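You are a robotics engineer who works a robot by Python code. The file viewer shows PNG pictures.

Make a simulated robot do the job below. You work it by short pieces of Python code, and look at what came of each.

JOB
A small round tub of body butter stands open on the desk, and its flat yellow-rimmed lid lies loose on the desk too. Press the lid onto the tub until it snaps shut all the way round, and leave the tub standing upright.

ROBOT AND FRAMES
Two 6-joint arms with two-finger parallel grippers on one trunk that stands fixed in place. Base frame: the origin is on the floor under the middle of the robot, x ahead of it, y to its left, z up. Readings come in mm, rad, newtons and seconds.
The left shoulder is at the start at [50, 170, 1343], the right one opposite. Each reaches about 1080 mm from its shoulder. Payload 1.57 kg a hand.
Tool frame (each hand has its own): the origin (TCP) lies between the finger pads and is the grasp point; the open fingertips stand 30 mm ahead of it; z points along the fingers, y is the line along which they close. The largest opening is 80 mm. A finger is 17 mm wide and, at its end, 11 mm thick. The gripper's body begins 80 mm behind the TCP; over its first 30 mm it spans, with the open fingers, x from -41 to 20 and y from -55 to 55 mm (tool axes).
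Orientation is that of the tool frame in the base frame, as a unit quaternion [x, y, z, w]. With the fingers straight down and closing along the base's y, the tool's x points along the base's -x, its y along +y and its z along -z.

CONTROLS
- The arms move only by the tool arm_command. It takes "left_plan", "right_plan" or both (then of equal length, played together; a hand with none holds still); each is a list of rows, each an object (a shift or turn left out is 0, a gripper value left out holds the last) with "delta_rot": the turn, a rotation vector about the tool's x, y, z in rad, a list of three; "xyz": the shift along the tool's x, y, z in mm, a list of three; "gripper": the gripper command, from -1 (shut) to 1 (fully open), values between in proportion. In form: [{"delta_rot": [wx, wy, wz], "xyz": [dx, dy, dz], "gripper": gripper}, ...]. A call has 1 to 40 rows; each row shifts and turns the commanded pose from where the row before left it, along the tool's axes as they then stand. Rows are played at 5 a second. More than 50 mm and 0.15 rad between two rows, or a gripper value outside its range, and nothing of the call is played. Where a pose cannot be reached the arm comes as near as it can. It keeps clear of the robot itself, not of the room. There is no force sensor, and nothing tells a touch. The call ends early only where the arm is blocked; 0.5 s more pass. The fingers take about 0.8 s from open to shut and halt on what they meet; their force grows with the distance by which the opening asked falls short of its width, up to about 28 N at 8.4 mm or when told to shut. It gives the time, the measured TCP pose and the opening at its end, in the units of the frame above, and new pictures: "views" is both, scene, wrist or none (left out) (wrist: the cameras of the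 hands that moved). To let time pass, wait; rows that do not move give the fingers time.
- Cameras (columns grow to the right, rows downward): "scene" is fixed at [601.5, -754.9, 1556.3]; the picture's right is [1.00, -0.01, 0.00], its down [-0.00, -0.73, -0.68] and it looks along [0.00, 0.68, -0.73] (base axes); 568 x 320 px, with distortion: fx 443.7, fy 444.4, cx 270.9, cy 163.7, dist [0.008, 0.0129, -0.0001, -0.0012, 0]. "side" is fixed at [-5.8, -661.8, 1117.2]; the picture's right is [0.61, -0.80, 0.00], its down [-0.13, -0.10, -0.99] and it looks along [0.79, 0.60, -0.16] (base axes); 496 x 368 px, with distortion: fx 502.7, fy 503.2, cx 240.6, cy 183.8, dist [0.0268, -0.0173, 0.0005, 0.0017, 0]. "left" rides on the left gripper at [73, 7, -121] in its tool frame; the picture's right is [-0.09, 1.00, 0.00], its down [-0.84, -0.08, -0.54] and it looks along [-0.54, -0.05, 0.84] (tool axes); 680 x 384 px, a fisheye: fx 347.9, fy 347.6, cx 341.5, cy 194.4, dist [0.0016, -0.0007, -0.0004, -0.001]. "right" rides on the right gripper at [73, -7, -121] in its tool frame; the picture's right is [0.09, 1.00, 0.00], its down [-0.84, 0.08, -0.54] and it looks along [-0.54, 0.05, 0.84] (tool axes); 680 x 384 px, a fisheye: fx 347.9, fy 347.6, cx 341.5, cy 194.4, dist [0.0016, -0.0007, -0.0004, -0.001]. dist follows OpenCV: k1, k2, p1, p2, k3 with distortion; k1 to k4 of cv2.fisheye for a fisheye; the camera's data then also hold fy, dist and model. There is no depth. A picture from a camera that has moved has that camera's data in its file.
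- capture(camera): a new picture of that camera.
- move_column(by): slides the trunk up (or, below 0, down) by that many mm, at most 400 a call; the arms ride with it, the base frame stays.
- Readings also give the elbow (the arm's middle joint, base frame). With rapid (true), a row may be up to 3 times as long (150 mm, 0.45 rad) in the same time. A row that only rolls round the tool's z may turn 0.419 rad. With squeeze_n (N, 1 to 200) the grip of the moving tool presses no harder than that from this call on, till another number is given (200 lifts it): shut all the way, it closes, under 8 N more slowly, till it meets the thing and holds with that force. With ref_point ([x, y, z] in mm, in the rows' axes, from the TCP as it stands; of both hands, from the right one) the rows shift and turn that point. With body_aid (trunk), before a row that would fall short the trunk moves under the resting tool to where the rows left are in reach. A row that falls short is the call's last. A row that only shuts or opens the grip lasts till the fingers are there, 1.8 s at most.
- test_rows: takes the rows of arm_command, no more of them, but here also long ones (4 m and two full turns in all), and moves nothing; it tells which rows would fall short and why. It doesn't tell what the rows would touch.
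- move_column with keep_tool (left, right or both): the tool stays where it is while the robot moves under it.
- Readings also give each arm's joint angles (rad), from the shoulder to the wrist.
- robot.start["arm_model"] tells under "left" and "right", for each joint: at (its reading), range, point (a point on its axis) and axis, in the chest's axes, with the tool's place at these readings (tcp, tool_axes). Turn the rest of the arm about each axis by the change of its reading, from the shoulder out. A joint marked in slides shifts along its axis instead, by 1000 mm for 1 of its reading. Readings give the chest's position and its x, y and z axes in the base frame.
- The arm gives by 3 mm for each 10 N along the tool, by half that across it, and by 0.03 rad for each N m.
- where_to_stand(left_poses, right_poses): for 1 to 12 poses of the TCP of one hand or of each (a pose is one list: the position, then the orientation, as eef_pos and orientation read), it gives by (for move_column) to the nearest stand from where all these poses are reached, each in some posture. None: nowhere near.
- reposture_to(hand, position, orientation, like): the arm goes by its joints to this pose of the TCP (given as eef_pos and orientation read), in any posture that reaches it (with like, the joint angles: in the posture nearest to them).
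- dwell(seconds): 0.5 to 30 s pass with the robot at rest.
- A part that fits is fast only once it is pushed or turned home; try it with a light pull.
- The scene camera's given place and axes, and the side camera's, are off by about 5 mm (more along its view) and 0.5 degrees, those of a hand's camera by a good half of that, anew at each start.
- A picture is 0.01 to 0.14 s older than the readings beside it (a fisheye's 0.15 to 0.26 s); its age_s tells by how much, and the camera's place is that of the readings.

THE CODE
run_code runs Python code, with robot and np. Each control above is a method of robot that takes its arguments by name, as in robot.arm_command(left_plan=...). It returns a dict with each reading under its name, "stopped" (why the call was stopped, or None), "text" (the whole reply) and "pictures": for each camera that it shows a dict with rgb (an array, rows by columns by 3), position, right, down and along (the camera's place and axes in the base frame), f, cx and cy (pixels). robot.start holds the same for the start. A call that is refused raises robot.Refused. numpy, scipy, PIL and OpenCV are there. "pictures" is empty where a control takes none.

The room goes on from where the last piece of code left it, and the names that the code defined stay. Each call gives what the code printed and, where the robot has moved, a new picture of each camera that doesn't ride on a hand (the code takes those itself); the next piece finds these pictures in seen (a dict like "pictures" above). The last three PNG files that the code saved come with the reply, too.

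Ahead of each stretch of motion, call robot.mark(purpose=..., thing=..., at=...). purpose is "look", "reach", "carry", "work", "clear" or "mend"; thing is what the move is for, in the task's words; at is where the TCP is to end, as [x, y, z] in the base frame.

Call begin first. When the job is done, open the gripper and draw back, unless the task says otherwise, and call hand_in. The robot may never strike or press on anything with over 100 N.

Request:
begin()

```text
The code runs in /workdir/runs/start0.
clock: 0.0
left_eef_pos: [651.3, 168.8, 1121.3]
left_orientation: [0.0, 1.0, 0.001, 0.001]
left_opening: 79.9
left_joint angles: [-0.002, 0.0, 0.065, 0.136, -0.002, -1.571, 0.002]
left_elbow: [548.1, 170.4, 1343.2]
right_eef_pos: [470.5, -469.4, 1121.9]
right_orientation: [0.0, 1.0, -0.002, 0.0]
right_opening: 79.9
right_joint angles: [0.621, 0.0, 0.058, 0.058, -0.002, -1.569, -0.62]
right_elbow: [388.5, -410.7, 1343.4]
trunk travel left (down, up): [-848.0, 122.0]
chest position: [1.3, -0.4, 1341.7]
chest axes: [[1.0, 0.0, -0.0011], [0.0, 1.0, 0.0004], [0.0011, -0.0004, 1.0]]
at 0 s; pictures: scene, side
```

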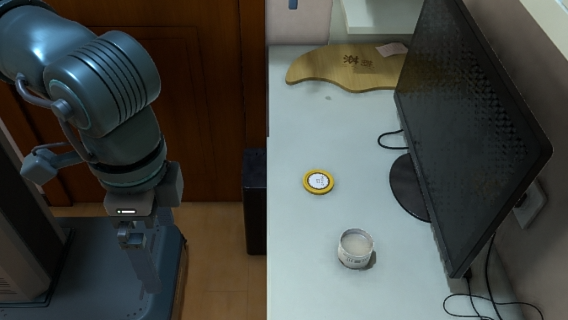

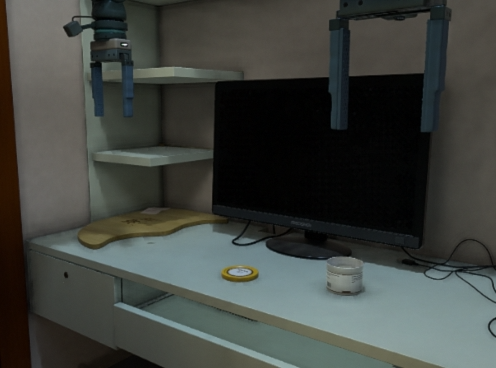

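```python
import cv2, json
from PIL import Image
s=robot.start
print(s.keys())
print(s['arm_model'])
for k,p in s['pictures'].items():
    print(k,{a:b for a,b in p.items() if a!='rgb'})
def up(rgb,box,sc,name):
    x0,y0,x1,y1=box
    im=cv2.resize(rgb[y0:y1,x0:x1],None,fx=sc,fy=sc,interpolation=cv2.INTER_CUBIC)
    Image.fromarray(im).save(name)
up(s['pictures']['scene']['rgb'],(280,150,400,290),7,'a.png')
up(s['pictures']['side']['rgb'],(205,235,385,315),6,'b.png')
L=robot.capture(camera='left');R=robot.capture(camera='right')
Image.fromarray(np.vstack([L['pictures']['left']['rgb'],R['pictures']['right']['rgb']])).save('c.png')
print(L['text'])
```

```text
dict_keys(['stopped', 'text', 'clock', 'left_eef_pos', 'left_orientation', 'left_opening', 'left_joint angles', 'left_elbow', 'right_eef_pos', 'right_orientation', 'right_opening', 'right_joint angles', 'right_elbow', 'trunk travel left (down, up)', 'chest position', 'chest axes', 'pictures', 'arm_model'])
{'left': {'at': [-0.00087, 0.0, 0.06405, 0.13631, -0.00192, -1.5701, 0.00157], 'range': [[-1.8675, 1.8675], [0.0, 0.0], [0.0, 0.24435], [0.0, 0.24435], [-2.86234, 2.86234], [-2.00713, 2.00713], [-3.00197, 3.00197]], 'point': [[48.6, 170.6, -109.3], [48.5, 170.6, 0.7], [392.5, 170.3, 1.1], [548.9, 170.1, 1.3], [548.9, 170.1, 1.3], [648.9, 170.1, 1.4], [649.1, 170.2, -63.6]], 'axis': [[-0.0011, 0.0004, 1.0], [0.0, 0.0, 0.0], [1.0, -0.0009, 0.0011], [1.0, -0.0009, 0.0011], [-1.0, 0.0009, -0.0011], [-0.0009, -1.0, -0.0015], [-0.0018, -0.0015, 1.0]], 'slides': [False, False, True, True, False, False, False], 'tcp': [649.3, 170.4, -218.6], 'tool_axes': [[-1.0, -0.0007, -0.0018], [-0.0007, 1.0, 0.0015], [0.0018, 0.0015, -1.0]]}, 'right': {'at': [0.62099, 0.00017, 0.0576, 0.0576, -0.00122, -1.56905, -0.62029], 'range': [[-1.8675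, 1.8675], [0.0, 0.0], [0.0, 0.24435], [0.0, 0.24435], [-2.86234, 2.86234], [-2.00713, 2.00713], [-3.00197, 3.00197]], 'point': [[48.6, -169.4, -109.2], [48.5, -169.4, 0.8], [323.1, -365.8, 1.2], [386.2, -411.0, 1.3], [386.2, -411.0, 1.3], [467.5, -469.2, 1.5], [467.7, -469.3, -63.6]], 'axis': [[0.0011, -0.0004, -1.0], [0.0, 0.0, 0.0], [0.8133, -0.5819, 0.0012], [0.8133, -0.5819, 0.0012], [0.8133, -0.5819, 0.0012], [-0.5818, -0.8133, 0.0009], [0.0019, -0.0024, -1.0]], 'slides': [False, False, True, True, False, False, False], 'tcp': [467.9, -469.7, -218.6], 'tool_axes': [[-1.0, 0.0007, -0.0019], [0.0007, 1.0, -0.0024], [0.0019, -0.0024, -1.0]]}}
scene {'position': array([ 601.5, -754.9, 1556.3]), 'right': array([ 1.    , -0.0066,  0.    ]), 'down': array([-0.0049, -0.7341, -0.679 ]), 'along': array([ 0.0045,  0.679 , -0.7341]), 'f': 443.7, 'cx': 270.9, 'cy': 163.7, 'fy': 444.4, 'dist': array([ 0.008 ,  0.0129, -0.0001, -0.0012,  0.    ]), 'model': 'radial', 'age_s': 0.079}
right {'position': array([ 396.1, -478.5, 1243.5]), 'right': array([-9.020e-02,  9.959e-01, -5.000e-04]), 'down': array([0.8374, 0.0761, 0.5413]), 'along': array([ 0.5391,  0.0483, -0.8408]), 'f': 347.9, 'cx': 341.5, 'cy': 194.4, 'fy': 347.6, 'dist': array([ 0.0016, -0.0007, -0.0004, -0.001 ]), 'model': 'fisheye', 'age_s': 0.188}
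left {'position': array([ 578.9,  175.8, 1242.9]), 'right': array([9.160e-02, 9.958e-01, 8.000e-04]), 'down': array([ 0.8359, -0.0773,  0.5435]), 'along': array([ 0.5413, -0.0491, -0.8394]), 'f': 347.9, 'cx': 341.5, 'cy': 194.4, 'fy': 347.6, 'dist': array([ 0.0016, -0.0007, -0.0004, -0.001 ]), 'model': 'fisheye', 'age_s': 0.238}
side {'position': array([  -5.8, -661.8, 1117.2]), 'right': array([ 0.6051, -0.7961,  0.    ]), 'down': array([-0.1277, -0.097 , -0.9871]), 'along': array([ 0.7858,  0.5973, -0.1604]), 'f': 502.7, 'cx': 240.6, 'cy': 183.8, 'fy': 503.2, 'dist': array([ 0.0268, -0.0173,  0.0005,  0.0017,  0.    ]), 'model': 'radial', 'age_s': 0.102}
taken
at 0 s; pictures: a.png, b.png, c.png
```

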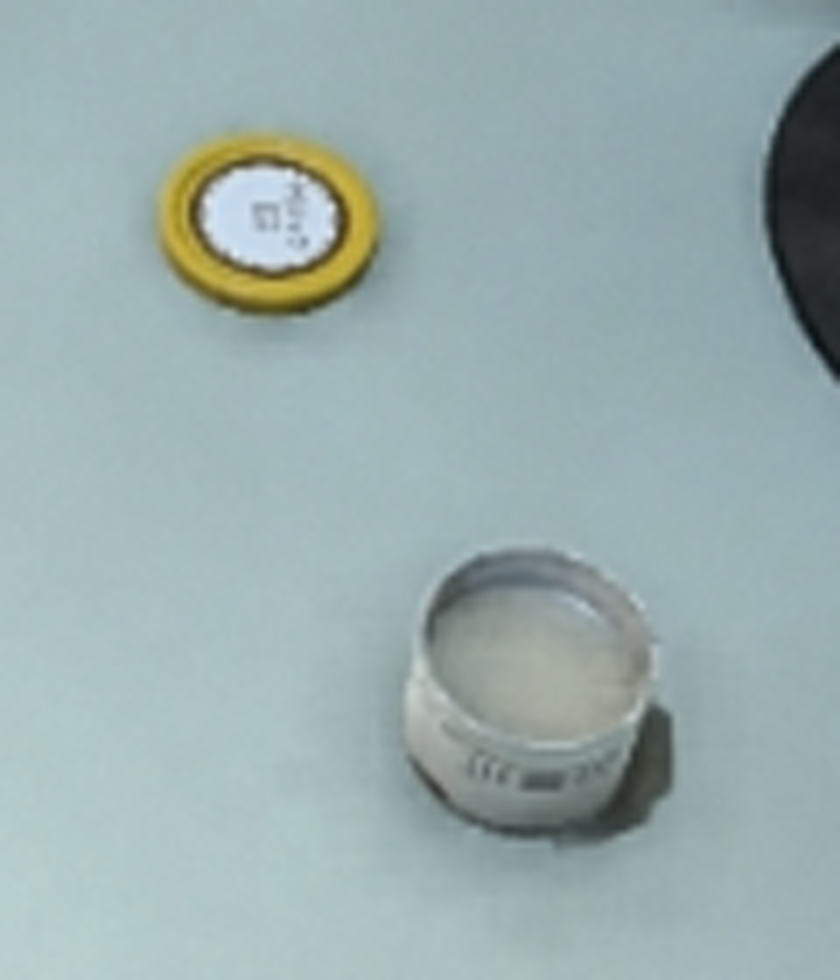

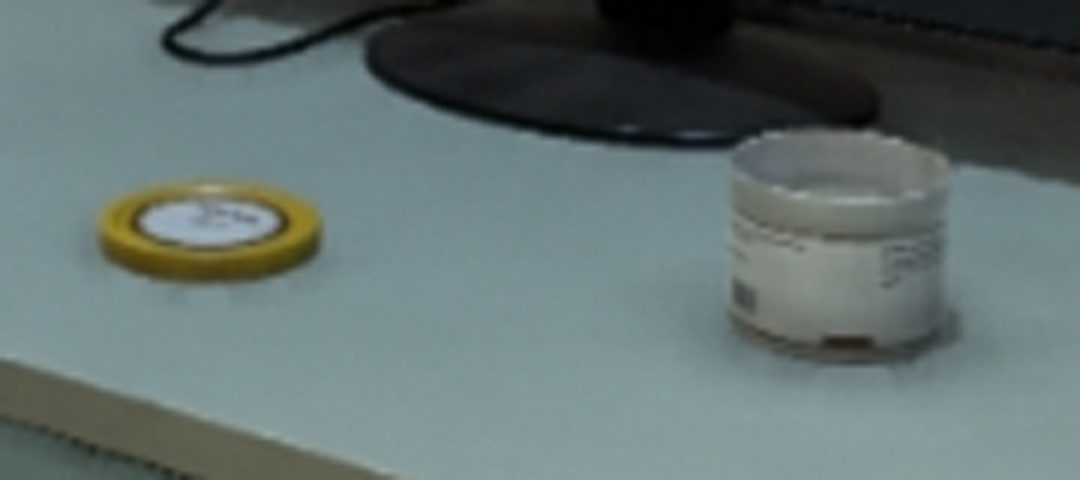

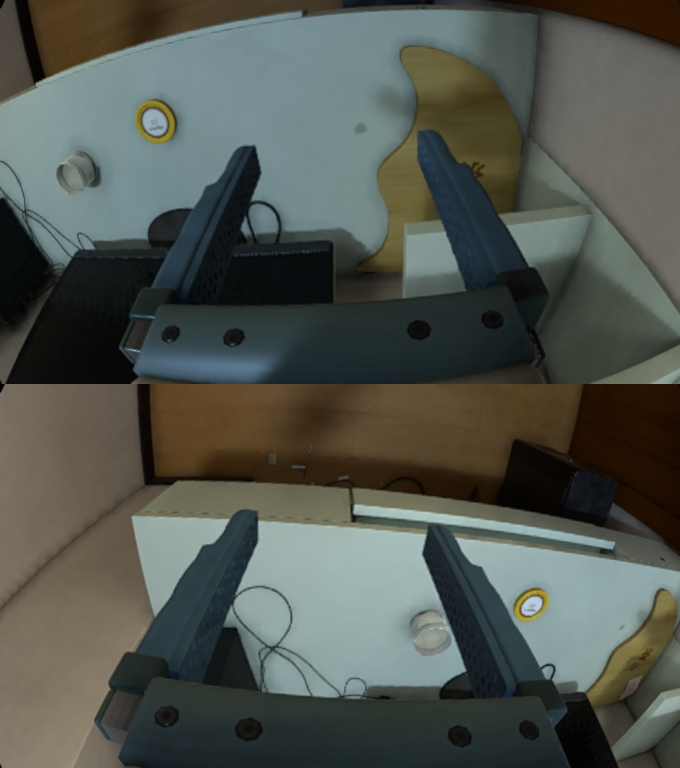

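```python
from scipy.spatial.transform import Rotation as Rot
from scipy.optimize import least_squares
def proj(p,X):
    X=np.atleast_2d(np.asarray(X,float))-p['position']
    x=X@p['right'];y=X@p['down'];z=X@p['along']
    d=p['dist']
    a=x/z;b=y/z
    if p['model']=='fisheye':
        r=np.hypot(x,y);th=np.arctan2(r,z)
        td=th*(1+d[0]*th**2+d[1]*th**4+d[2]*th**6+d[3]*th**8)
        u=x/np.maximum(r,1e-9)*td;v=y/np.maximum(r,1e-9)*td
    else:
        r2=a*a+b*b;k=1+d[0]*r2+d[1]*r2**2+d[4]*r2**3
        u=a*k+2*d[2]*a*b+d[3]*(r2+2*a*a);v=b*k+d[2]*(r2+2*b*b)+2*d[3]*a*b
    return np.c_[p['f']*u+p['cx'],p['fy']*v+p['cy']]
def ray(p,uv):
    uv=np.asarray(uv,float).reshape(-1,1,2)
    K=np.array([[p['f'],0,p['cx']],[0,p['fy'],p['cy']],[0,0,1]])
    if p['model']=='fisheye': n=cv2.fisheye.undistortPoints(uv,K,np.array(p['dist']))
    else: n=cv2.undistortPoints(uv,K,np.array(p['dist']))
    n=n.reshape(-1,2)
    d=n[:,:1]*p['right']+n[:,1:]*p['down']+p['along']
    return d/np.linalg.norm(d,axis=1,keepdims=True)
def onz(p,uv,z):
    d=ray(p,uv);t=(z-p['position'][2])/d[:,2]
    return p['position']+d*t[:,None]
def tri(obs):
    A=np.zeros((3,3));b=np.zeros(3)
    for p,uv in obs:
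        d=ray(p,uv)[0];M=np.eye(3)-np.outer(d,d);A+=M;b+=M@p['position']
    X=np.linalg.solve(A,b)
    return X,[np.round(proj(p,X)[0]-uv,1) for p,uv in obs]
P0=dict(s['pictures']);P0['left']=L['pictures']['left'];P0['right']=R['pictures']['right']
def crop(p,box,sc):
    x0,y0,x1,y1=box
    return cv2.resize(p['rgb'][y0:y1,x0:x1],None,fx=sc,fy=sc,interpolation=cv2.INTER_CUBIC)
Image.fromarray(crop(P0['left'],(40,85,200,205),6)).save('a.png')
Image.fromarray(crop(P0['right'],(395,190,565,290),6)).save('b.png')
def f2(box,sc,x,y): return (box[0]+(x+.5)/sc-.5,box[1]+(y+.5)/sc-.5)
lid=[(P0['scene'],f2((280,150),7,269,214)),(P0['side'],f2((205,235),6,209,220)),(P0['left'],(155,121)),(P0['right'],(531.5,221))]
print(tri(lid));print(tri(lid[:2]))
tub=[(P0['scene'],f2((280,150),7,538,648)),(P0['side'],f2((205,235),6,839,165))]
print(tri(tub))
```

```text
(array([ 709.13557561, -111.48227438,  803.61756782]), [array([-0.8,  0.7]), array([-1.7,  0.8]), array([-0.3,  0.2]), array([-0.6,  2.5])])
(array([ 711.02601992, -112.82243216,  805.75979418]), [array([0.2, 0.5]), array([-0.5, -0.4])])
(array([ 764.95381508, -299.37787798,  845.99548717]), [array([0.1, 0.2]), array([-0.2, -0.1])])
at 0 s; pictures: a.png, b.png
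```

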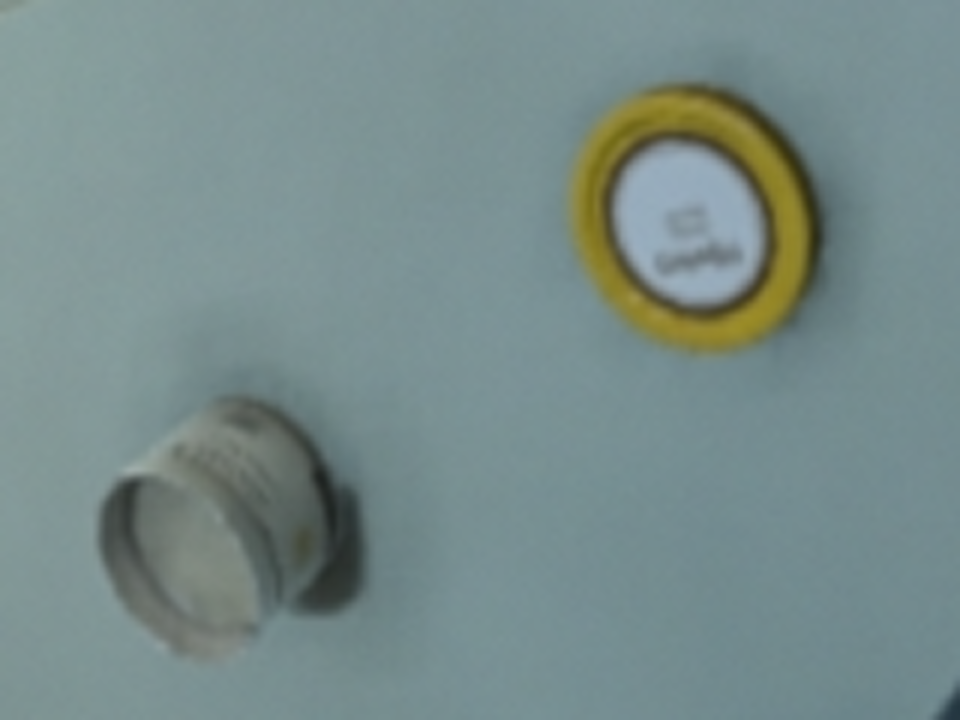

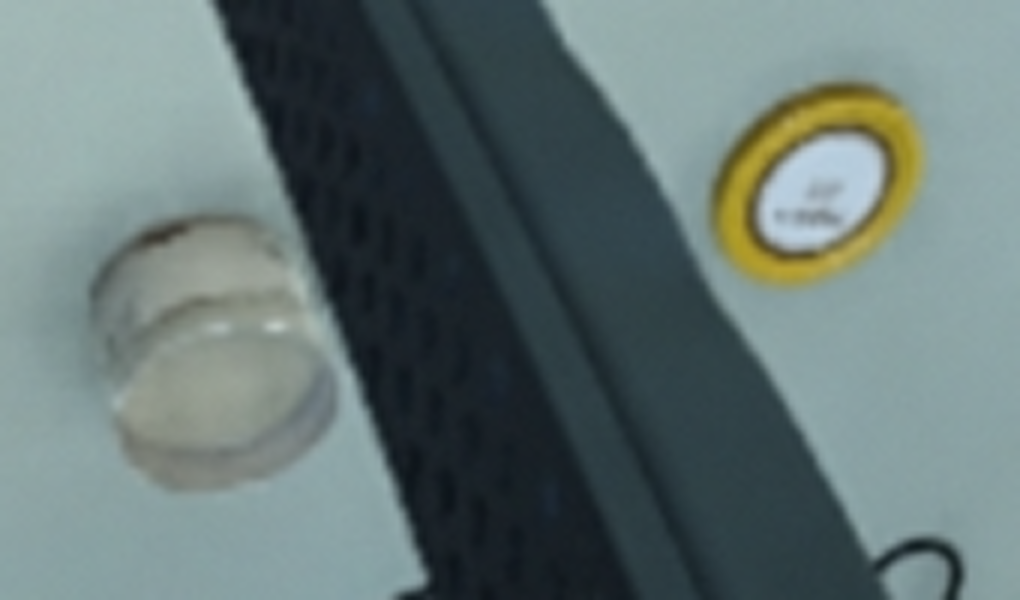

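```python
def circ(c,r,n=120):
    t=np.linspace(0,2*np.pi,n);return np.c_[c[0]+r*np.cos(t),c[1]+r*np.sin(t),np.full(n,c[2])]
def overlay(p,box,sc,curves):
    im=crop(p,box,sc).copy()
    for X,col in curves:
        uv=proj(p,X);q=(uv-np.array(box[:2])+.5)*sc-.5
        for a in q: cv2.circle(im,(int(round(a[0])),int(round(a[1]))),1,col,-1)
    return im
cv=[(circ((711,-112.8,805),35,50),(255,0,0)),(circ((711,-112.8,796),35,50),(0,0,255)),(circ((765,-299.4,846),33,50),(255,0,0)),(circ((765,-299.4,796),33,50),(0,0,255))]
Image.fromarray(overlay(P0['scene'],(280,150,400,290),7,cv)).save('a.png')
Image.fromarray(overlay(P0['side'],(205,235,385,315),6,cv)).save('b.png')
# monitor corners
print('mon bottom near',tri([(P0['scene'],(451,277)),(P0['side'],(421,248))]))
print('mon bottom far',tri([(P0['scene'],(394,94)),(P0['side'],(212,213))]))
print('mon top near',tri([(P0['scene'],(552,150)),(P0['side'],(433,73))]))
print('desk corner',tri([(P0['scene'],(268,45)),(P0['side'],(28,241))]))
print(onz(P0['scene'],[(267,300),(267,140)],796))
for dz in (20,40,60,100,300):
    r=robot.test_rows(left_plan=[{'xyz':[0,0,dz]}]);print(dz,r['text'])
q=[0,1,0,0]
print(robot.where_to_stand(left_poses=[[710,-112,828]+q,[765,-299,880]+q])['text'])
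print(robot.where_to_stand(right_poses=[[710,-112,828]+q,[765,-299,880]+q])['text'])
```

```text
mon bottom near (array([ 919.83200015, -376.70174823,  849.89585379]), [array([0.5, 1.5]), array([-1.4, -0.7])])
mon bottom far (array([920.87910561, 134.68408178, 847.81742674]), [array([0.5, 1.2]), array([-1. , -0.8])])
mon top near (array([ 948.28707377, -373.90631026, 1167.76102655]), [array([-0.2, -0.7]), array([0.4, 0.3])])
desk corner (array([603.24805853, 434.02137504, 798.96754781]), [array([0.9, 1.7]), array([-1.8, -1.7])])
[[ 596.92342383 -388.47664717  796.        ]
 [ 597.11568458   27.53113535  796.        ]]
20 left hand would fall short: row 1 (row 1: the arm can't take that pose from this posture; short by 20.0 mm and 0.0 rad; no clear posture reaches the last pose from here; with body_aid the robot looks for a place from which the rows are in reach)
40 left hand would fall short: row 1 (row 1: the arm can't take that pose from this posture; short by 40.0 mm and 0.0 rad; no clear posture reaches the last pose from here; with body_aid the robot looks for a place from which the rows are in reach)
60 left hand would fall short: row 1 (row 1: the arm can't take that pose from this posture; short by 60.0 mm and 0.0 rad; no clear posture reaches the last pose from here; with body_aid the robot looks for a place from which the rows are in reach)
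100 left hand would fall short: row 1 (row 1: the arm can't take that pose from this posture; short by 100.0 mm and 0.0 rad; the last pose is in reach with the trunk moved by -100.0 mm; with body_aid the robot looks for a place from which the rows are in reach)
300 left hand would fall short: row 1 (row 1: the arm can't take that pose from this posture; short by 300.0 mm and 0.0 rad; the last pose is in reach with the trunk moved by -300.0 mm; with body_aid the robot looks for a place from which the rows are in reach)
by: None
by: None
at 0 s; pictures: scene, side, a.png, b.png
```

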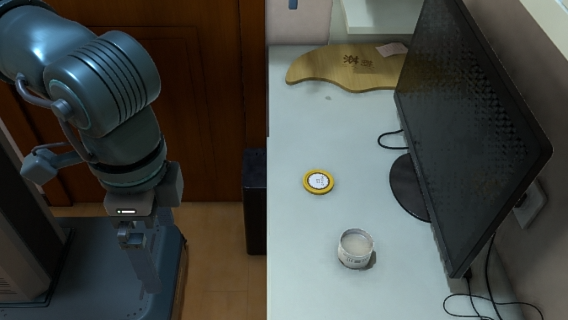

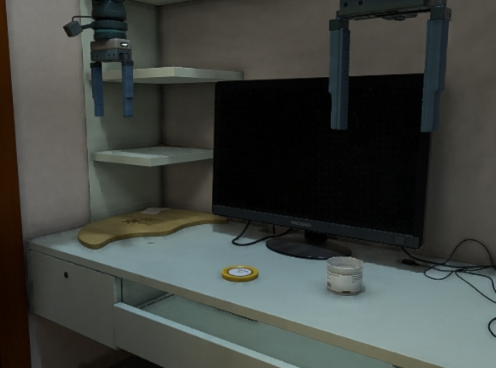

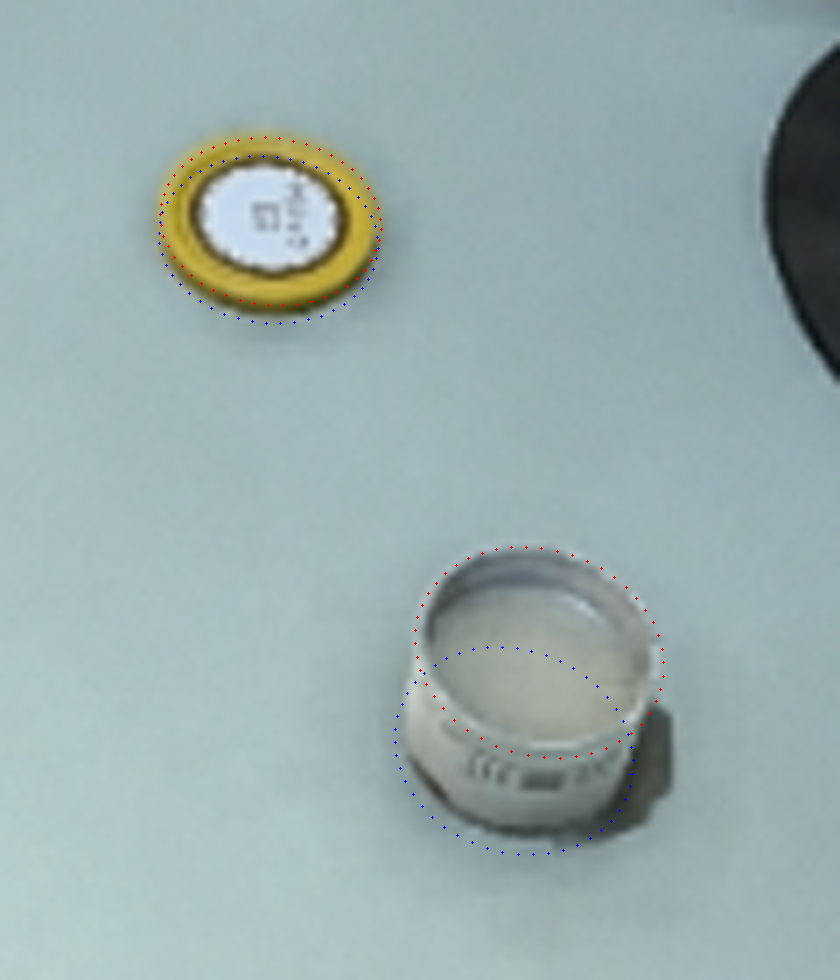

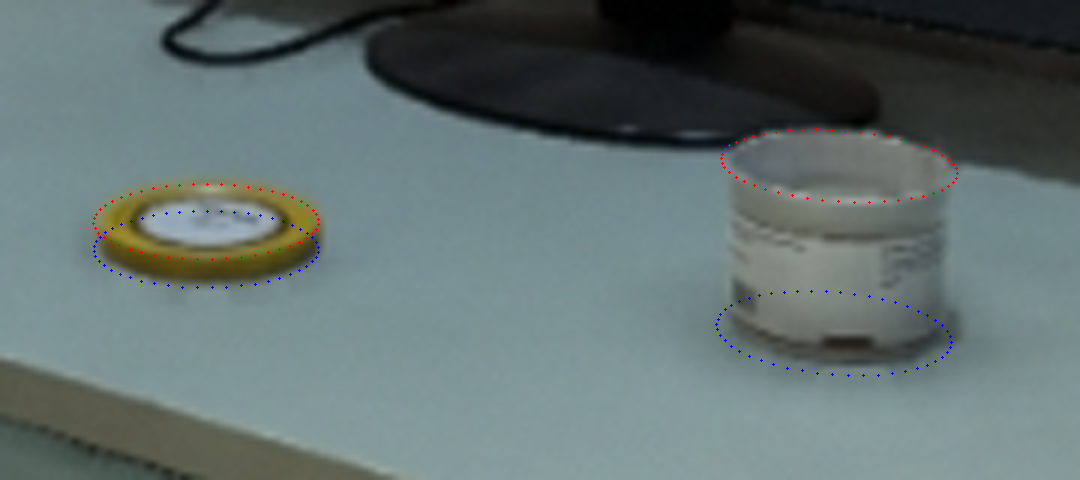

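```python
for dz in (-30,-10,-3,3,6,10):
    r=robot.test_rows(left_plan=[{'xyz':[0,0,dz]}]);print(dz,r['text'])
for dz in (-30,10,30,60):
    r=robot.test_rows(left_plan=[{'xyz':[0,0,dz]}],right_plan=[{'xyz':[0,0,dz]}]);print('both',dz,r['text'])
print(robot.test_rows(left_plan=[{'xyz':[-60,-281,0]},{'xyz':[-55,-187,0]}])['text'])
print(robot.test_rows(right_plan=[{'xyz':[-240,357,0]},{'xyz':[-55,-187,0]}])['text'])
for P in ([710,-112,828],[765,-299,880]):
    print(robot.where_to_stand(left_poses=[P+q])['text'],robot.where_to_stand(right_poses=[P+q])['text'])
print([m for m in dir(robot) if not m.startswith('_')])
```

```text
-30 left hand would fall short: row 1 (row 1: the arm can't take that pose from this posture; short by 30.0 mm and 0.0 rad; no clear posture reaches the last pose from here; it does with the tool turned by [-0.524, 0.0, 0.0] rad about the base axes; with body_aid the robot looks for a place from which the rows are in reach)
-10 left hand would fall short: row 1 (row 1: the arm can't take that pose from this posture; short by 10.0 mm and 0.0 rad; no clear posture reaches the last pose from here; with body_aid the robot looks for a place from which the rows are in reach)
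-3 left hand would fall short: row 1 (row 1: the arm can't take that pose from this posture; short by 3.0 mm and 0.0 rad; no clear posture reaches the last pose from here; with body_aid the robot looks for a place from which the rows are in reach)
3 every row is in reach
6 left hand would fall short: row 1 (row 1: the arm can't take that pose from this posture; short by 6.0 mm and 0.0 rad; no clear posture reaches the last pose from here; with body_aid the robot looks for a place from which the rows are in reach)
10 left hand would fall short: row 1 (row 1: the arm can't take that pose from this posture; short by 10.0 mm and 0.0 rad; no clear posture reaches the last pose from here; with body_aid the robot looks for a place from which the rows are in reach)
both -30 left hand would fall short: row 1 (row 1: the arm can't take that pose from this posture; short by 30.0 mm and 0.0 rad; no clear posture reaches the last pose from here; it does with the tool turned by [-0.524, 0.0, 0.0] rad about the base axes; with body_aid the robot looks for a place from which the rows are in reach)
right hand would fall short: row 1 (row 1: the arm can't take that pose from this posture; short by 30.0 mm and 0.0 rad; no clear posture reaches the last pose from here; it does with the tool turned by [-0.524, 0.0, 0.0] rad about the base axes; with body_aid the robot looks for a place from which the rows are in reach)
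both 10 left hand would fall short: row 1 (row 1: the arm can't take that pose from this posture; short by 10.0 mm and 0.0 rad; no clear posture reaches the last pose from here; with body_aid the robot looks for a place from which the rows are in reach)
right hand would fall short: row 1 (row 1: the arm can't take that pose from this posture; short by 10.0 mm and 0.0 rad; no clear posture reaches the last pose from here; with body_aid the robot looks for a place from which the rows are in reach)
both 30 left hand would fall short: row 1 (row 1: the arm can't take that pose from this posture; short by 30.0 mm and 0.0 rad; no clear posture reaches the last pose from here; with body_aid the robot looks for a place from which the rows are in reach)
right hand would fall short: row 1 (row 1: the arm can't take that pose from this posture; short by 30.0 mm and 0.0 rad; no clear posture reaches the last pose from here; with body_aid the robot looks for a place from which the rows are in reach)
both 60 left hand would fall short: row 1 (row 1: the arm can't take that pose from this posture; short by 60.0 mm and 0.0 rad; no clear posture reaches the last pose from here; with body_aid the robot looks for a place from which the rows are in reach)
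right hand would fall short: row 1 (row 1: the arm can't take that pose from this posture; short by 60.0 mm and 0.0 rad; no clear posture reaches the last pose from here; with body_aid the robot looks for a place from which the rows are in reach)
every row is in reach
every row is in reach
by: None by: None
by: None by: None
['Refused', 'start']
at 0 s; pictures: scene, side
```

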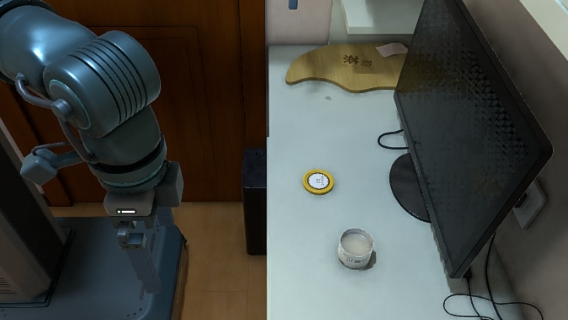

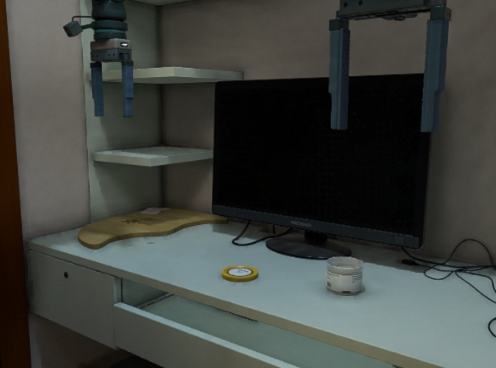

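```python
log=[]
def show(r):
    print({k:r[k] for k in ('stopped','clock','left_eef_pos','left_orientation','left_opening','right_eef_pos','chest position') if k in r})
cur=s
def rows_to(cur,dxyz,n=None,grip=None,vmax=42):
    Rm=Rot.from_quat(cur['left_orientation']).as_matrix()
    d=np.array(dxyz,float);dist=np.linalg.norm(d)
    if n is None: n=max(2,int(np.ceil(dist*1.57/vmax)))
    sfr=(1-np.cos(np.linspace(0,np.pi,n+1)))/2
    rows=[]
    for i in range(n):
        row={'xyz':[float(v) for v in Rm.T@d*(sfr[i+1]-sfr[i])]}
        if grip is not None: row['gripper']=grip
        rows.append(row)
    return rows
def snap(tag):
    c=robot.capture(camera='left');p=c['pictures']['left']
    log.append(dict(tag=tag,p=p,pos=np.array(cur['left_eef_pos']),q=np.array(cur['left_orientation']),op=cur['left_opening']))
    return p
log.append(dict(tag='start',p=P0['left'],pos=np.array(s['left_eef_pos']),q=np.array(s['left_orientation']),op=s['left_opening']))
robot.mark(purpose='reach',thing='lid',at=[710,-112,830])
d=np.array([710,-112,0])-np.array(cur['left_eef_pos']);d[2]=0
cur=robot.arm_command(left_plan=rows_to(cur,d));print(cur['text'])
p1=snap('above_high')
cur=robot.move_column(by=-220);print(cur['text'])
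p2=snap('above_mid')
Image.fromarray(np.vstack([p1['rgb'],p2['rgb']])).save('c.png')
```

```text
clock: 2.6
left_eef_pos: [709.7, -113.1, 1120.7]
left_orientation: [-0.001, 1.0, 0.003, -0.001]
left_opening: 79.9
left_joint angles: [-0.405, 0.0, 0.126, 0.192, -0.003, -1.573, 0.407]
left_elbow: [618.1, -74.0, 1343.8]
right_eef_pos: [471.2, -473.2, 1122.0]
right_orientation: [0.0, 1.0, -0.001, -0.001]
right_opening: 79.9
right_joint angles: [0.621, 0.0, 0.058, 0.058, -0.002, -1.571, -0.621]
right_elbow: [388.5, -410.7, 1343.4]
left joints allow a turn about the tool's z of: [3.316, -2.618]
trunk travel left (down, up): [-848.0, 122.0]
chest position: [1.4, -0.2, 1342.0]
chest axes: [[1.0, 0.0, -0.0012], [0.0, 1.0, 0.0009], [0.0012, -0.0009, 1.0]]
clock: 5.6
left_eef_pos: [709.6, -112.1, 902.3]
left_orientation: [-0.001, 1.0, 0.002, -0.001]
left_opening: 79.9
left_joint angles: [-0.405, 0.0, 0.126, 0.192, -0.002, -1.573, 0.405]
left_elbow: [617.7, -74.7, 1122.1]
right_eef_pos: [469.8, -470.3, 901.8]
right_orientation: [0.0, 1.0, -0.001, -0.001]
right_opening: 79.9
right_joint angles: [0.621, 0.0, 0.058, 0.058, -0.002, -1.571, -0.62]
right_elbow: [387.4, -411.9, 1123.5]
trunk travel left (down, up): [-628.0, 342.0]
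chest position: [0.8, -1.4, 1122.4]
chest axes: [[1.0, 0.0, -0.0011], [0.0, 1.0, 0.0008], [0.0011, -0.0008, 1.0]]
at 6 s; pictures: scene, side, c.png
```

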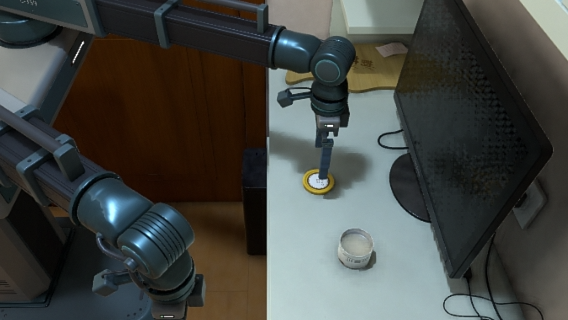

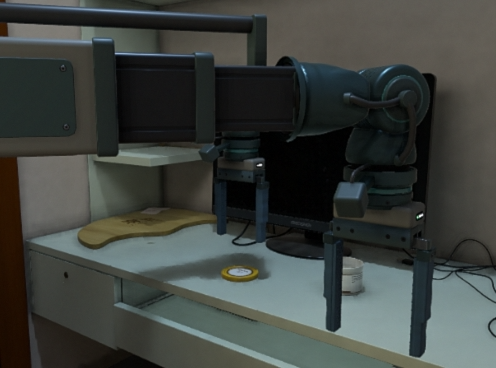

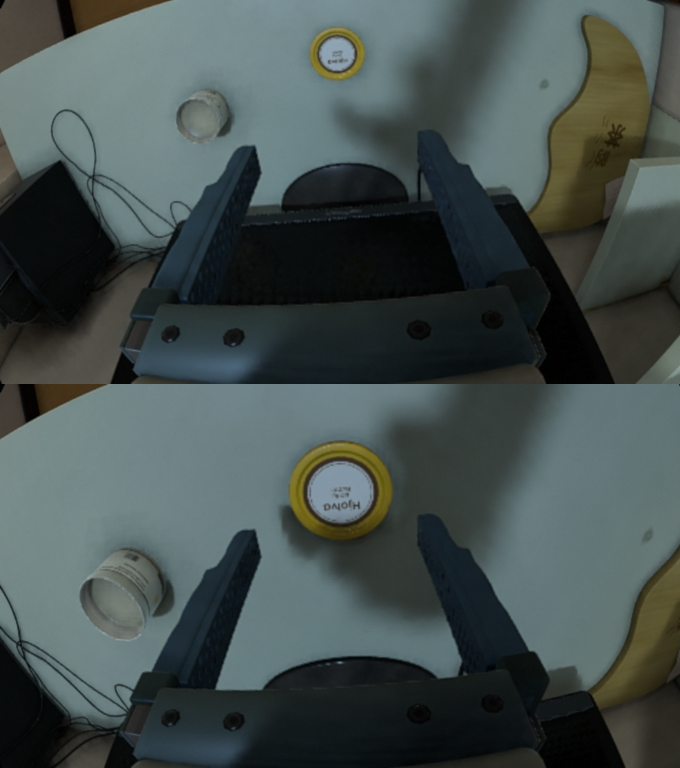

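```python
Image.fromarray(crop(p2,(270,40,410,180),7)).save('a.png')
Image.fromarray(crop(p2,(60,145,200,275),7)).save('b.png')
im=np.hstack([crop(p2,(215,130,285,210),7),crop(p2,(400,115,470,195),7)]);Image.fromarray(im).save('c.png')
for l in log:
    Rm=Rot.from_quat(l['q']).as_matrix();p=l['p']
    print(l['tag'],Rm.T@(p['position']-l['pos']),Rm.T@p['right'],Rm.T@p['along'])
l=log[-1];Rm=Rot.from_quat(l['q']).as_matrix()
for y in (-40,40,-51,51):
    print(y,proj(p2,[l['pos']+Rm@np.array([x,y,30]) for x in (8.5,-8.5)]))
```

```text
start [  72.15666969    7.24333031 -121.73031334] [-0.09159943  0.99579943  0.0013748 ] [-0.53962022 -0.05077978  0.84038104]
above_high [  72.43153525    7.17967632 -122.41492944] [-9.40868145e-02  9.95527051e-01  6.87494338e-04] [-0.54028391 -0.05162207  0.83982965]
above_mid [  72.52759743    7.52888023 -120.92631464] [-0.09418961  0.99551682  0.00109604] [-0.54018148 -0.05204103  0.83992194]
-40 [[256.53840436 143.58241006]
 [263.45707902 173.88031671]]
40 [[422.91607988 129.15624402]
 [422.42372969 160.78707095]]
-51 [[235.44434459 146.06357327]
 [243.14127818 175.83162198]]
51 [[445.14935097 127.91704923]
 [443.6917023  159.32769929]]
at 6 s; pictures: a.png, b.png, c.png
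```

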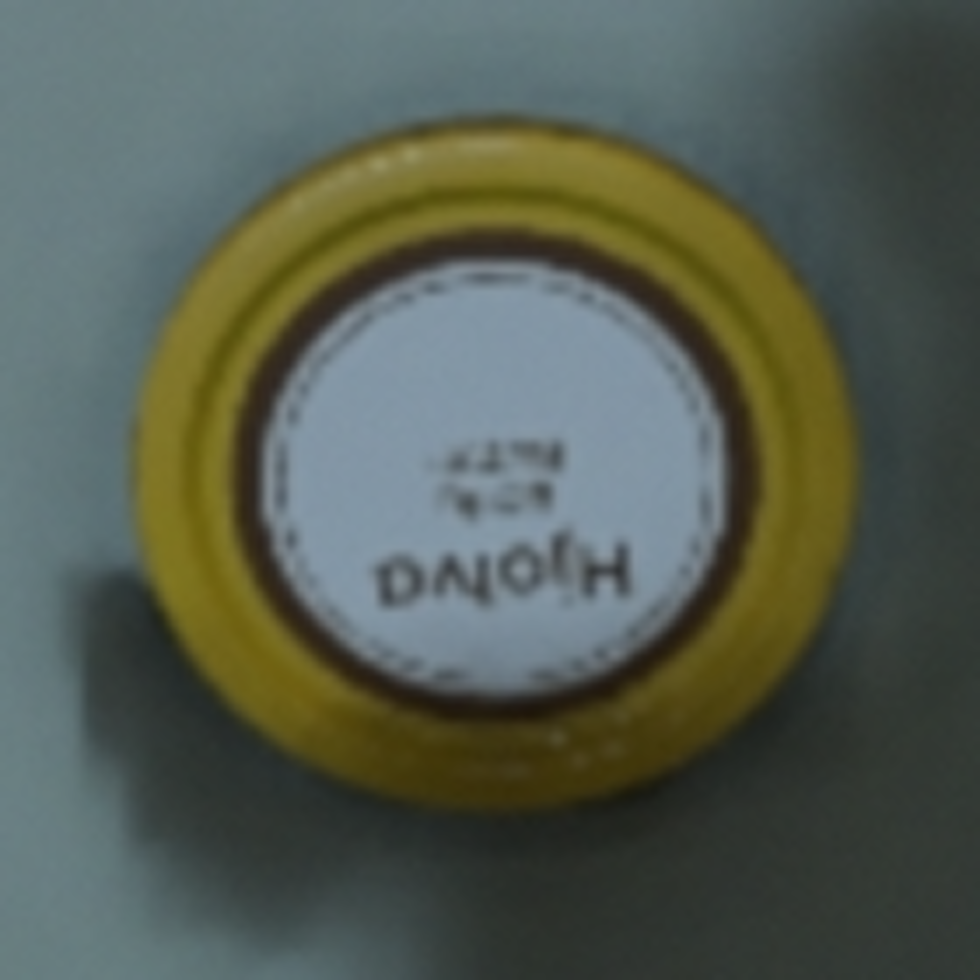

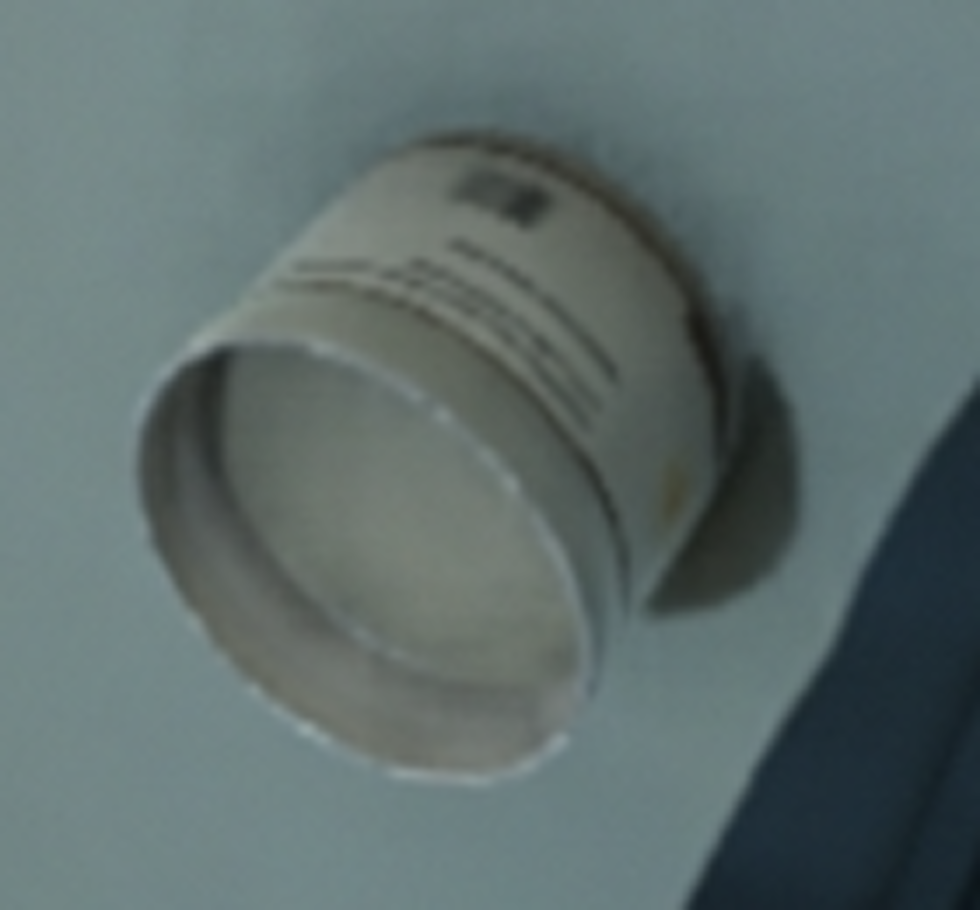

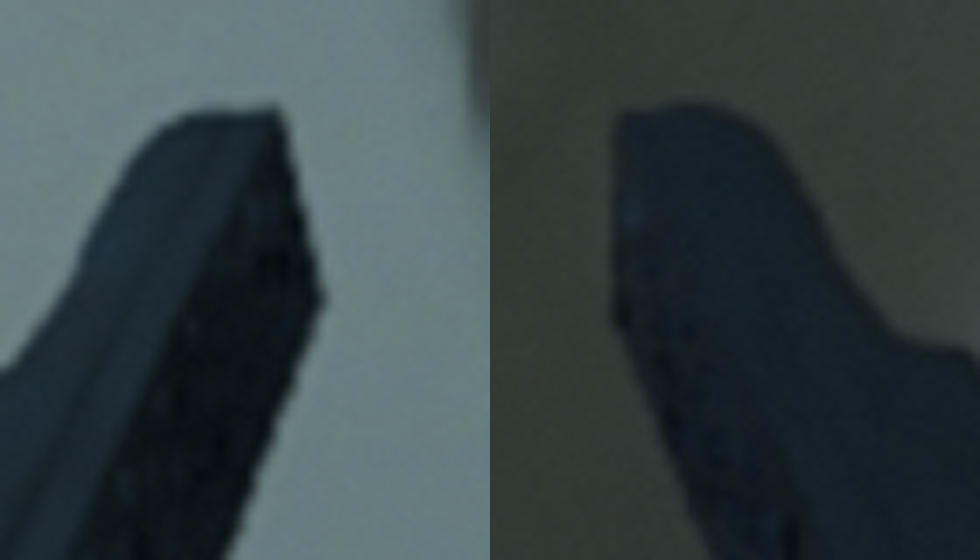

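```python
from scipy.ndimage import map_coordinates, gaussian_filter
def edgepts(p,c,r,dr,fn,sign,n=72,angs=None,thr=0):
    img=gaussian_filter(fn(p['rgb'].astype(float)),0.5)
    out=[]
    for t in (np.linspace(0,2*np.pi,n,endpoint=False) if angs is None else angs):
        rr=np.linspace(r-dr,r+dr,61)
        X=np.c_[c[0]+rr*np.cos(t),c[1]+rr*np.sin(t),np.full(len(rr),c[2])]
        uv=proj(p,X)
        v=map_coordinates(img,[uv[:,1],uv[:,0]],order=3,mode='nearest')
        g=sign*np.gradient(v) if sign!=0 else v
        i=np.argmax(g)
        if 1<i<59 and g[i]>thr: out.append(uv[i])
    return np.array(out)
blue=lambda im: im[...,2]
def fitc(p,uv,z):
    X=onz(p,uv,z)
    f=lambda v:np.hypot(X[:,0]-v[0],X[:,1]-v[1])-v[2]
    r=least_squares(f,[*X[:,:2].mean(0),25],loss='soft_l1',f_scale=.3)
    return r.x,np.std(r.fun)
def label(p,c0,r0=22):
    c=np.array(c0,float)
    for it in range(3):
        uv=edgepts(p,c,r0+(0.6 if it else 0),3 if it==0 else 1.8,blue,-1)
        v,sd=fitc(p,uv,c[2]);c[:2]=v[:2];r0=v[2]
    return uv,v,sd
c0s={'start':(155,121),'above_high':(338,54),'above_mid':(340.3,107.3)}
for l in log:
    c=onz(l['p'],c0s[l['tag']],806)[0]
    l['lab'],v,sd=label(l['p'],c);print(l['tag'],v,sd,len(l['lab']))
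for k,uv in (('scene',lid[0][1]),('right',(531.5,221.5))):
    c=onz(P0[k],uv,806)[0];u,v,sd=label(P0[k],c);print(k,v,sd)
yel=lambda im:(im[...,0]+im[...,1])/2-im[...,2]
for l in log:
    c=onz(l['p'],c0s[l['tag']],805)[0]
    l['out']=edgepts(l['p'],c,35,4,yel,-1);print(fitc(l['p'],l['out'],804))
Image.fromarray(crop(p1,(165,75,245,155),10)).save('a.png')
```

```text
start [ 709.56661102 -111.24310391   21.92857882] 0.17728169051400575 72
above_high [ 710.33952424 -117.32349274   22.04368835] 0.19131052588074693 72
above_mid [ 710.23525015 -112.2490799    21.73292506] 0.13045881390664277 72
scene [ 710.44473969 -112.38217309   21.69395719] 0.3614591610414977
right [ 703.33729085 -114.07548034   21.6980056 ] 0.3012756161227831
(array([ 709.5768814 , -112.20424973,   34.87515178]), np.float64(0.623789856461345))
(array([ 710.3550208 , -117.37126797,   34.40941166]), np.float64(0.1835334310803006))
(array([ 710.65304085, -112.32407537,   34.4138469 ]), np.float64(0.19337412647556793))
at 6 s; pictures: a.png
```

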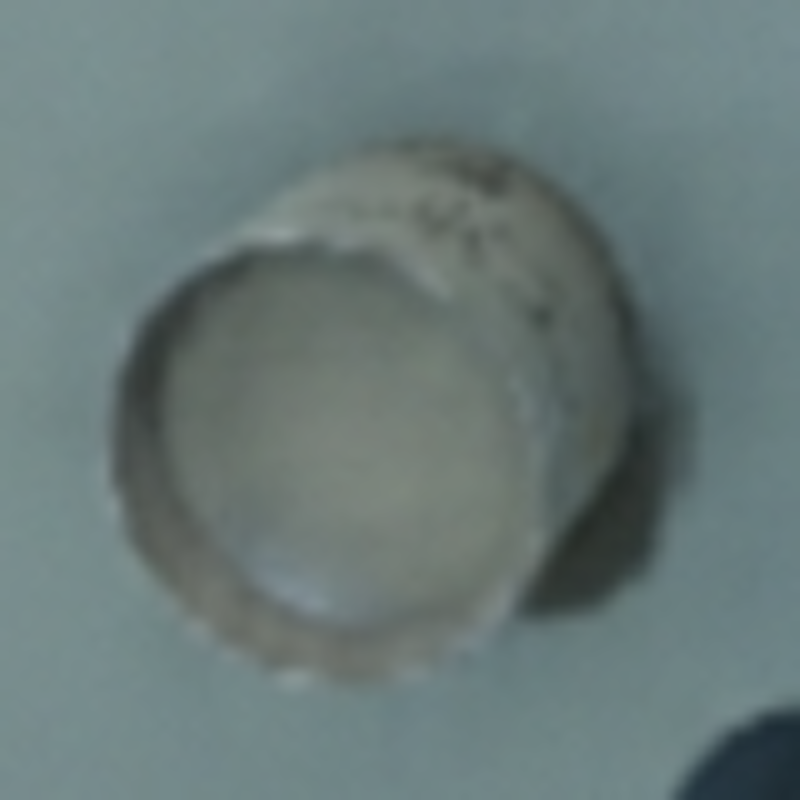

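```python
# nominal mount (mean of given), tool frame
def toolcam(l):
    Rm=Rot.from_quat(l['q']).as_matrix();p=l['p']
    return Rm.T@(p['position']-l['pos']),Rm.T@np.c_[p['right'],p['down'],p['along']]
t0=np.mean([toolcam(l)[0] for l in log],0);C0=Rot.from_matrix([toolcam(l)[1] for l in log]).mean().as_matrix()
print(t0,C0)
def mk(p,pos,C):
    d=dict(p);d['position']=pos;d['right'],d['down'],d['along']=C.T;return d
def Cof(p): return np.c_[p['right'],p['down'],p['along']]
# tub rim points by hand
rim={}
rim['above_mid']=[f2((60,145),7,*a) for a in [(138,450),(150,400),(195,348),(250,336),(310,345),(380,375),(440,414),(511,484),(560,558),(588,640),(585,700),(560,743),(480,779),(400,773),(305,730),(250,688),(190,612),(150,530)]]
rim['above_high']=[f2((165,75),10,*a) for a in [(110,450),(125,360),(180,280),(270,236),(370,250),(440,290),(520,385),(543,470),(525,570),(470,648),(380,682),(290,678),(195,628),(130,540)]]
rim['start']=[f2((40,85),6,*a) for a in [(98,520),(112,482),(145,472),(190,490),(235,535),(262,590),(255,632),(210,659),(160,640),(115,585)]]
rimF={'scene':[f2((280,150),7,*a) for a in [(420,640),(440,585),(520,547),(600,572),(650,635),(652,690),(610,738),(550,748),(480,728),(435,685)]],
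      'side':[f2((205,235),6,*a) for a in [(730,160),(760,138),(830,127),(900,138),(948,168),(920,193),(860,200),(790,194),(750,180)]]}
labF={}
for k,uv in (('scene',lid[0][1]),('side',lid[1][1]),('right',(531.5,221.5))):
    c=onz(P0[k],uv,806)[0];labF[k],v,sd=label(P0[k],c);print(k,v,sd)
fing=np.array([(254.6,144.4),(261.1,172.1),(417.8,130.6),(417.1,160.5)])
# fingertips in the fixed cameras
sn=dict(seen)
Image.fromarray(crop(sn['side'],(205,190,285,290),9)).save('a.png')
Image.fromarray(crop(sn['scene'],(295,130,355,200),12)).save('b.png')
Rm=Rot.from_quat(log[-1]['q']).as_matrix()
for k in ('side','scene'):
  for y in (-51,-40,40,51):
    print(k,y,proj(sn[k],[log[-1]['pos']+Rm@np.array([x,y,30]) for x in (8.5,-8.5)]).round(1).tolist())
```

```text
[  72.37193412    7.31729562 -121.69051914] [[-0.09328155 -0.83645911 -0.54003214]
 [ 0.99563921 -0.07779294 -0.05148611]
 [ 0.00105534 -0.54247988  0.84006813]]
scene [ 710.44473969 -112.38217309   21.69395719] 0.3614591610414977
side [ 708.28959298 -116.27909284   21.4239457 ] 0.5263826094815065
right [ 703.33729085 -114.07548034   21.6980056 ] 0.3012756161227831
side -51 [[257.9, 242.0], [263.3, 240.0]]
side -40 [[252.9, 241.0], [258.3, 239.0]]
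side 40 [[218.4, 233.8], [224.1, 232.0]]
side 51 [[213.9, 232.9], [219.6, 231.1]]
scene -51 [[317.8, 178.2], [326.2, 178.2]]
scene -40 [[317.4, 174.2], [325.7, 174.1]]
scene 40 [[314.5, 146.5], [322.3, 146.4]]
scene 51 [[314.1, 142.9], [321.9, 142.9]]
at 6 s; pictures: a.png, b.png
```

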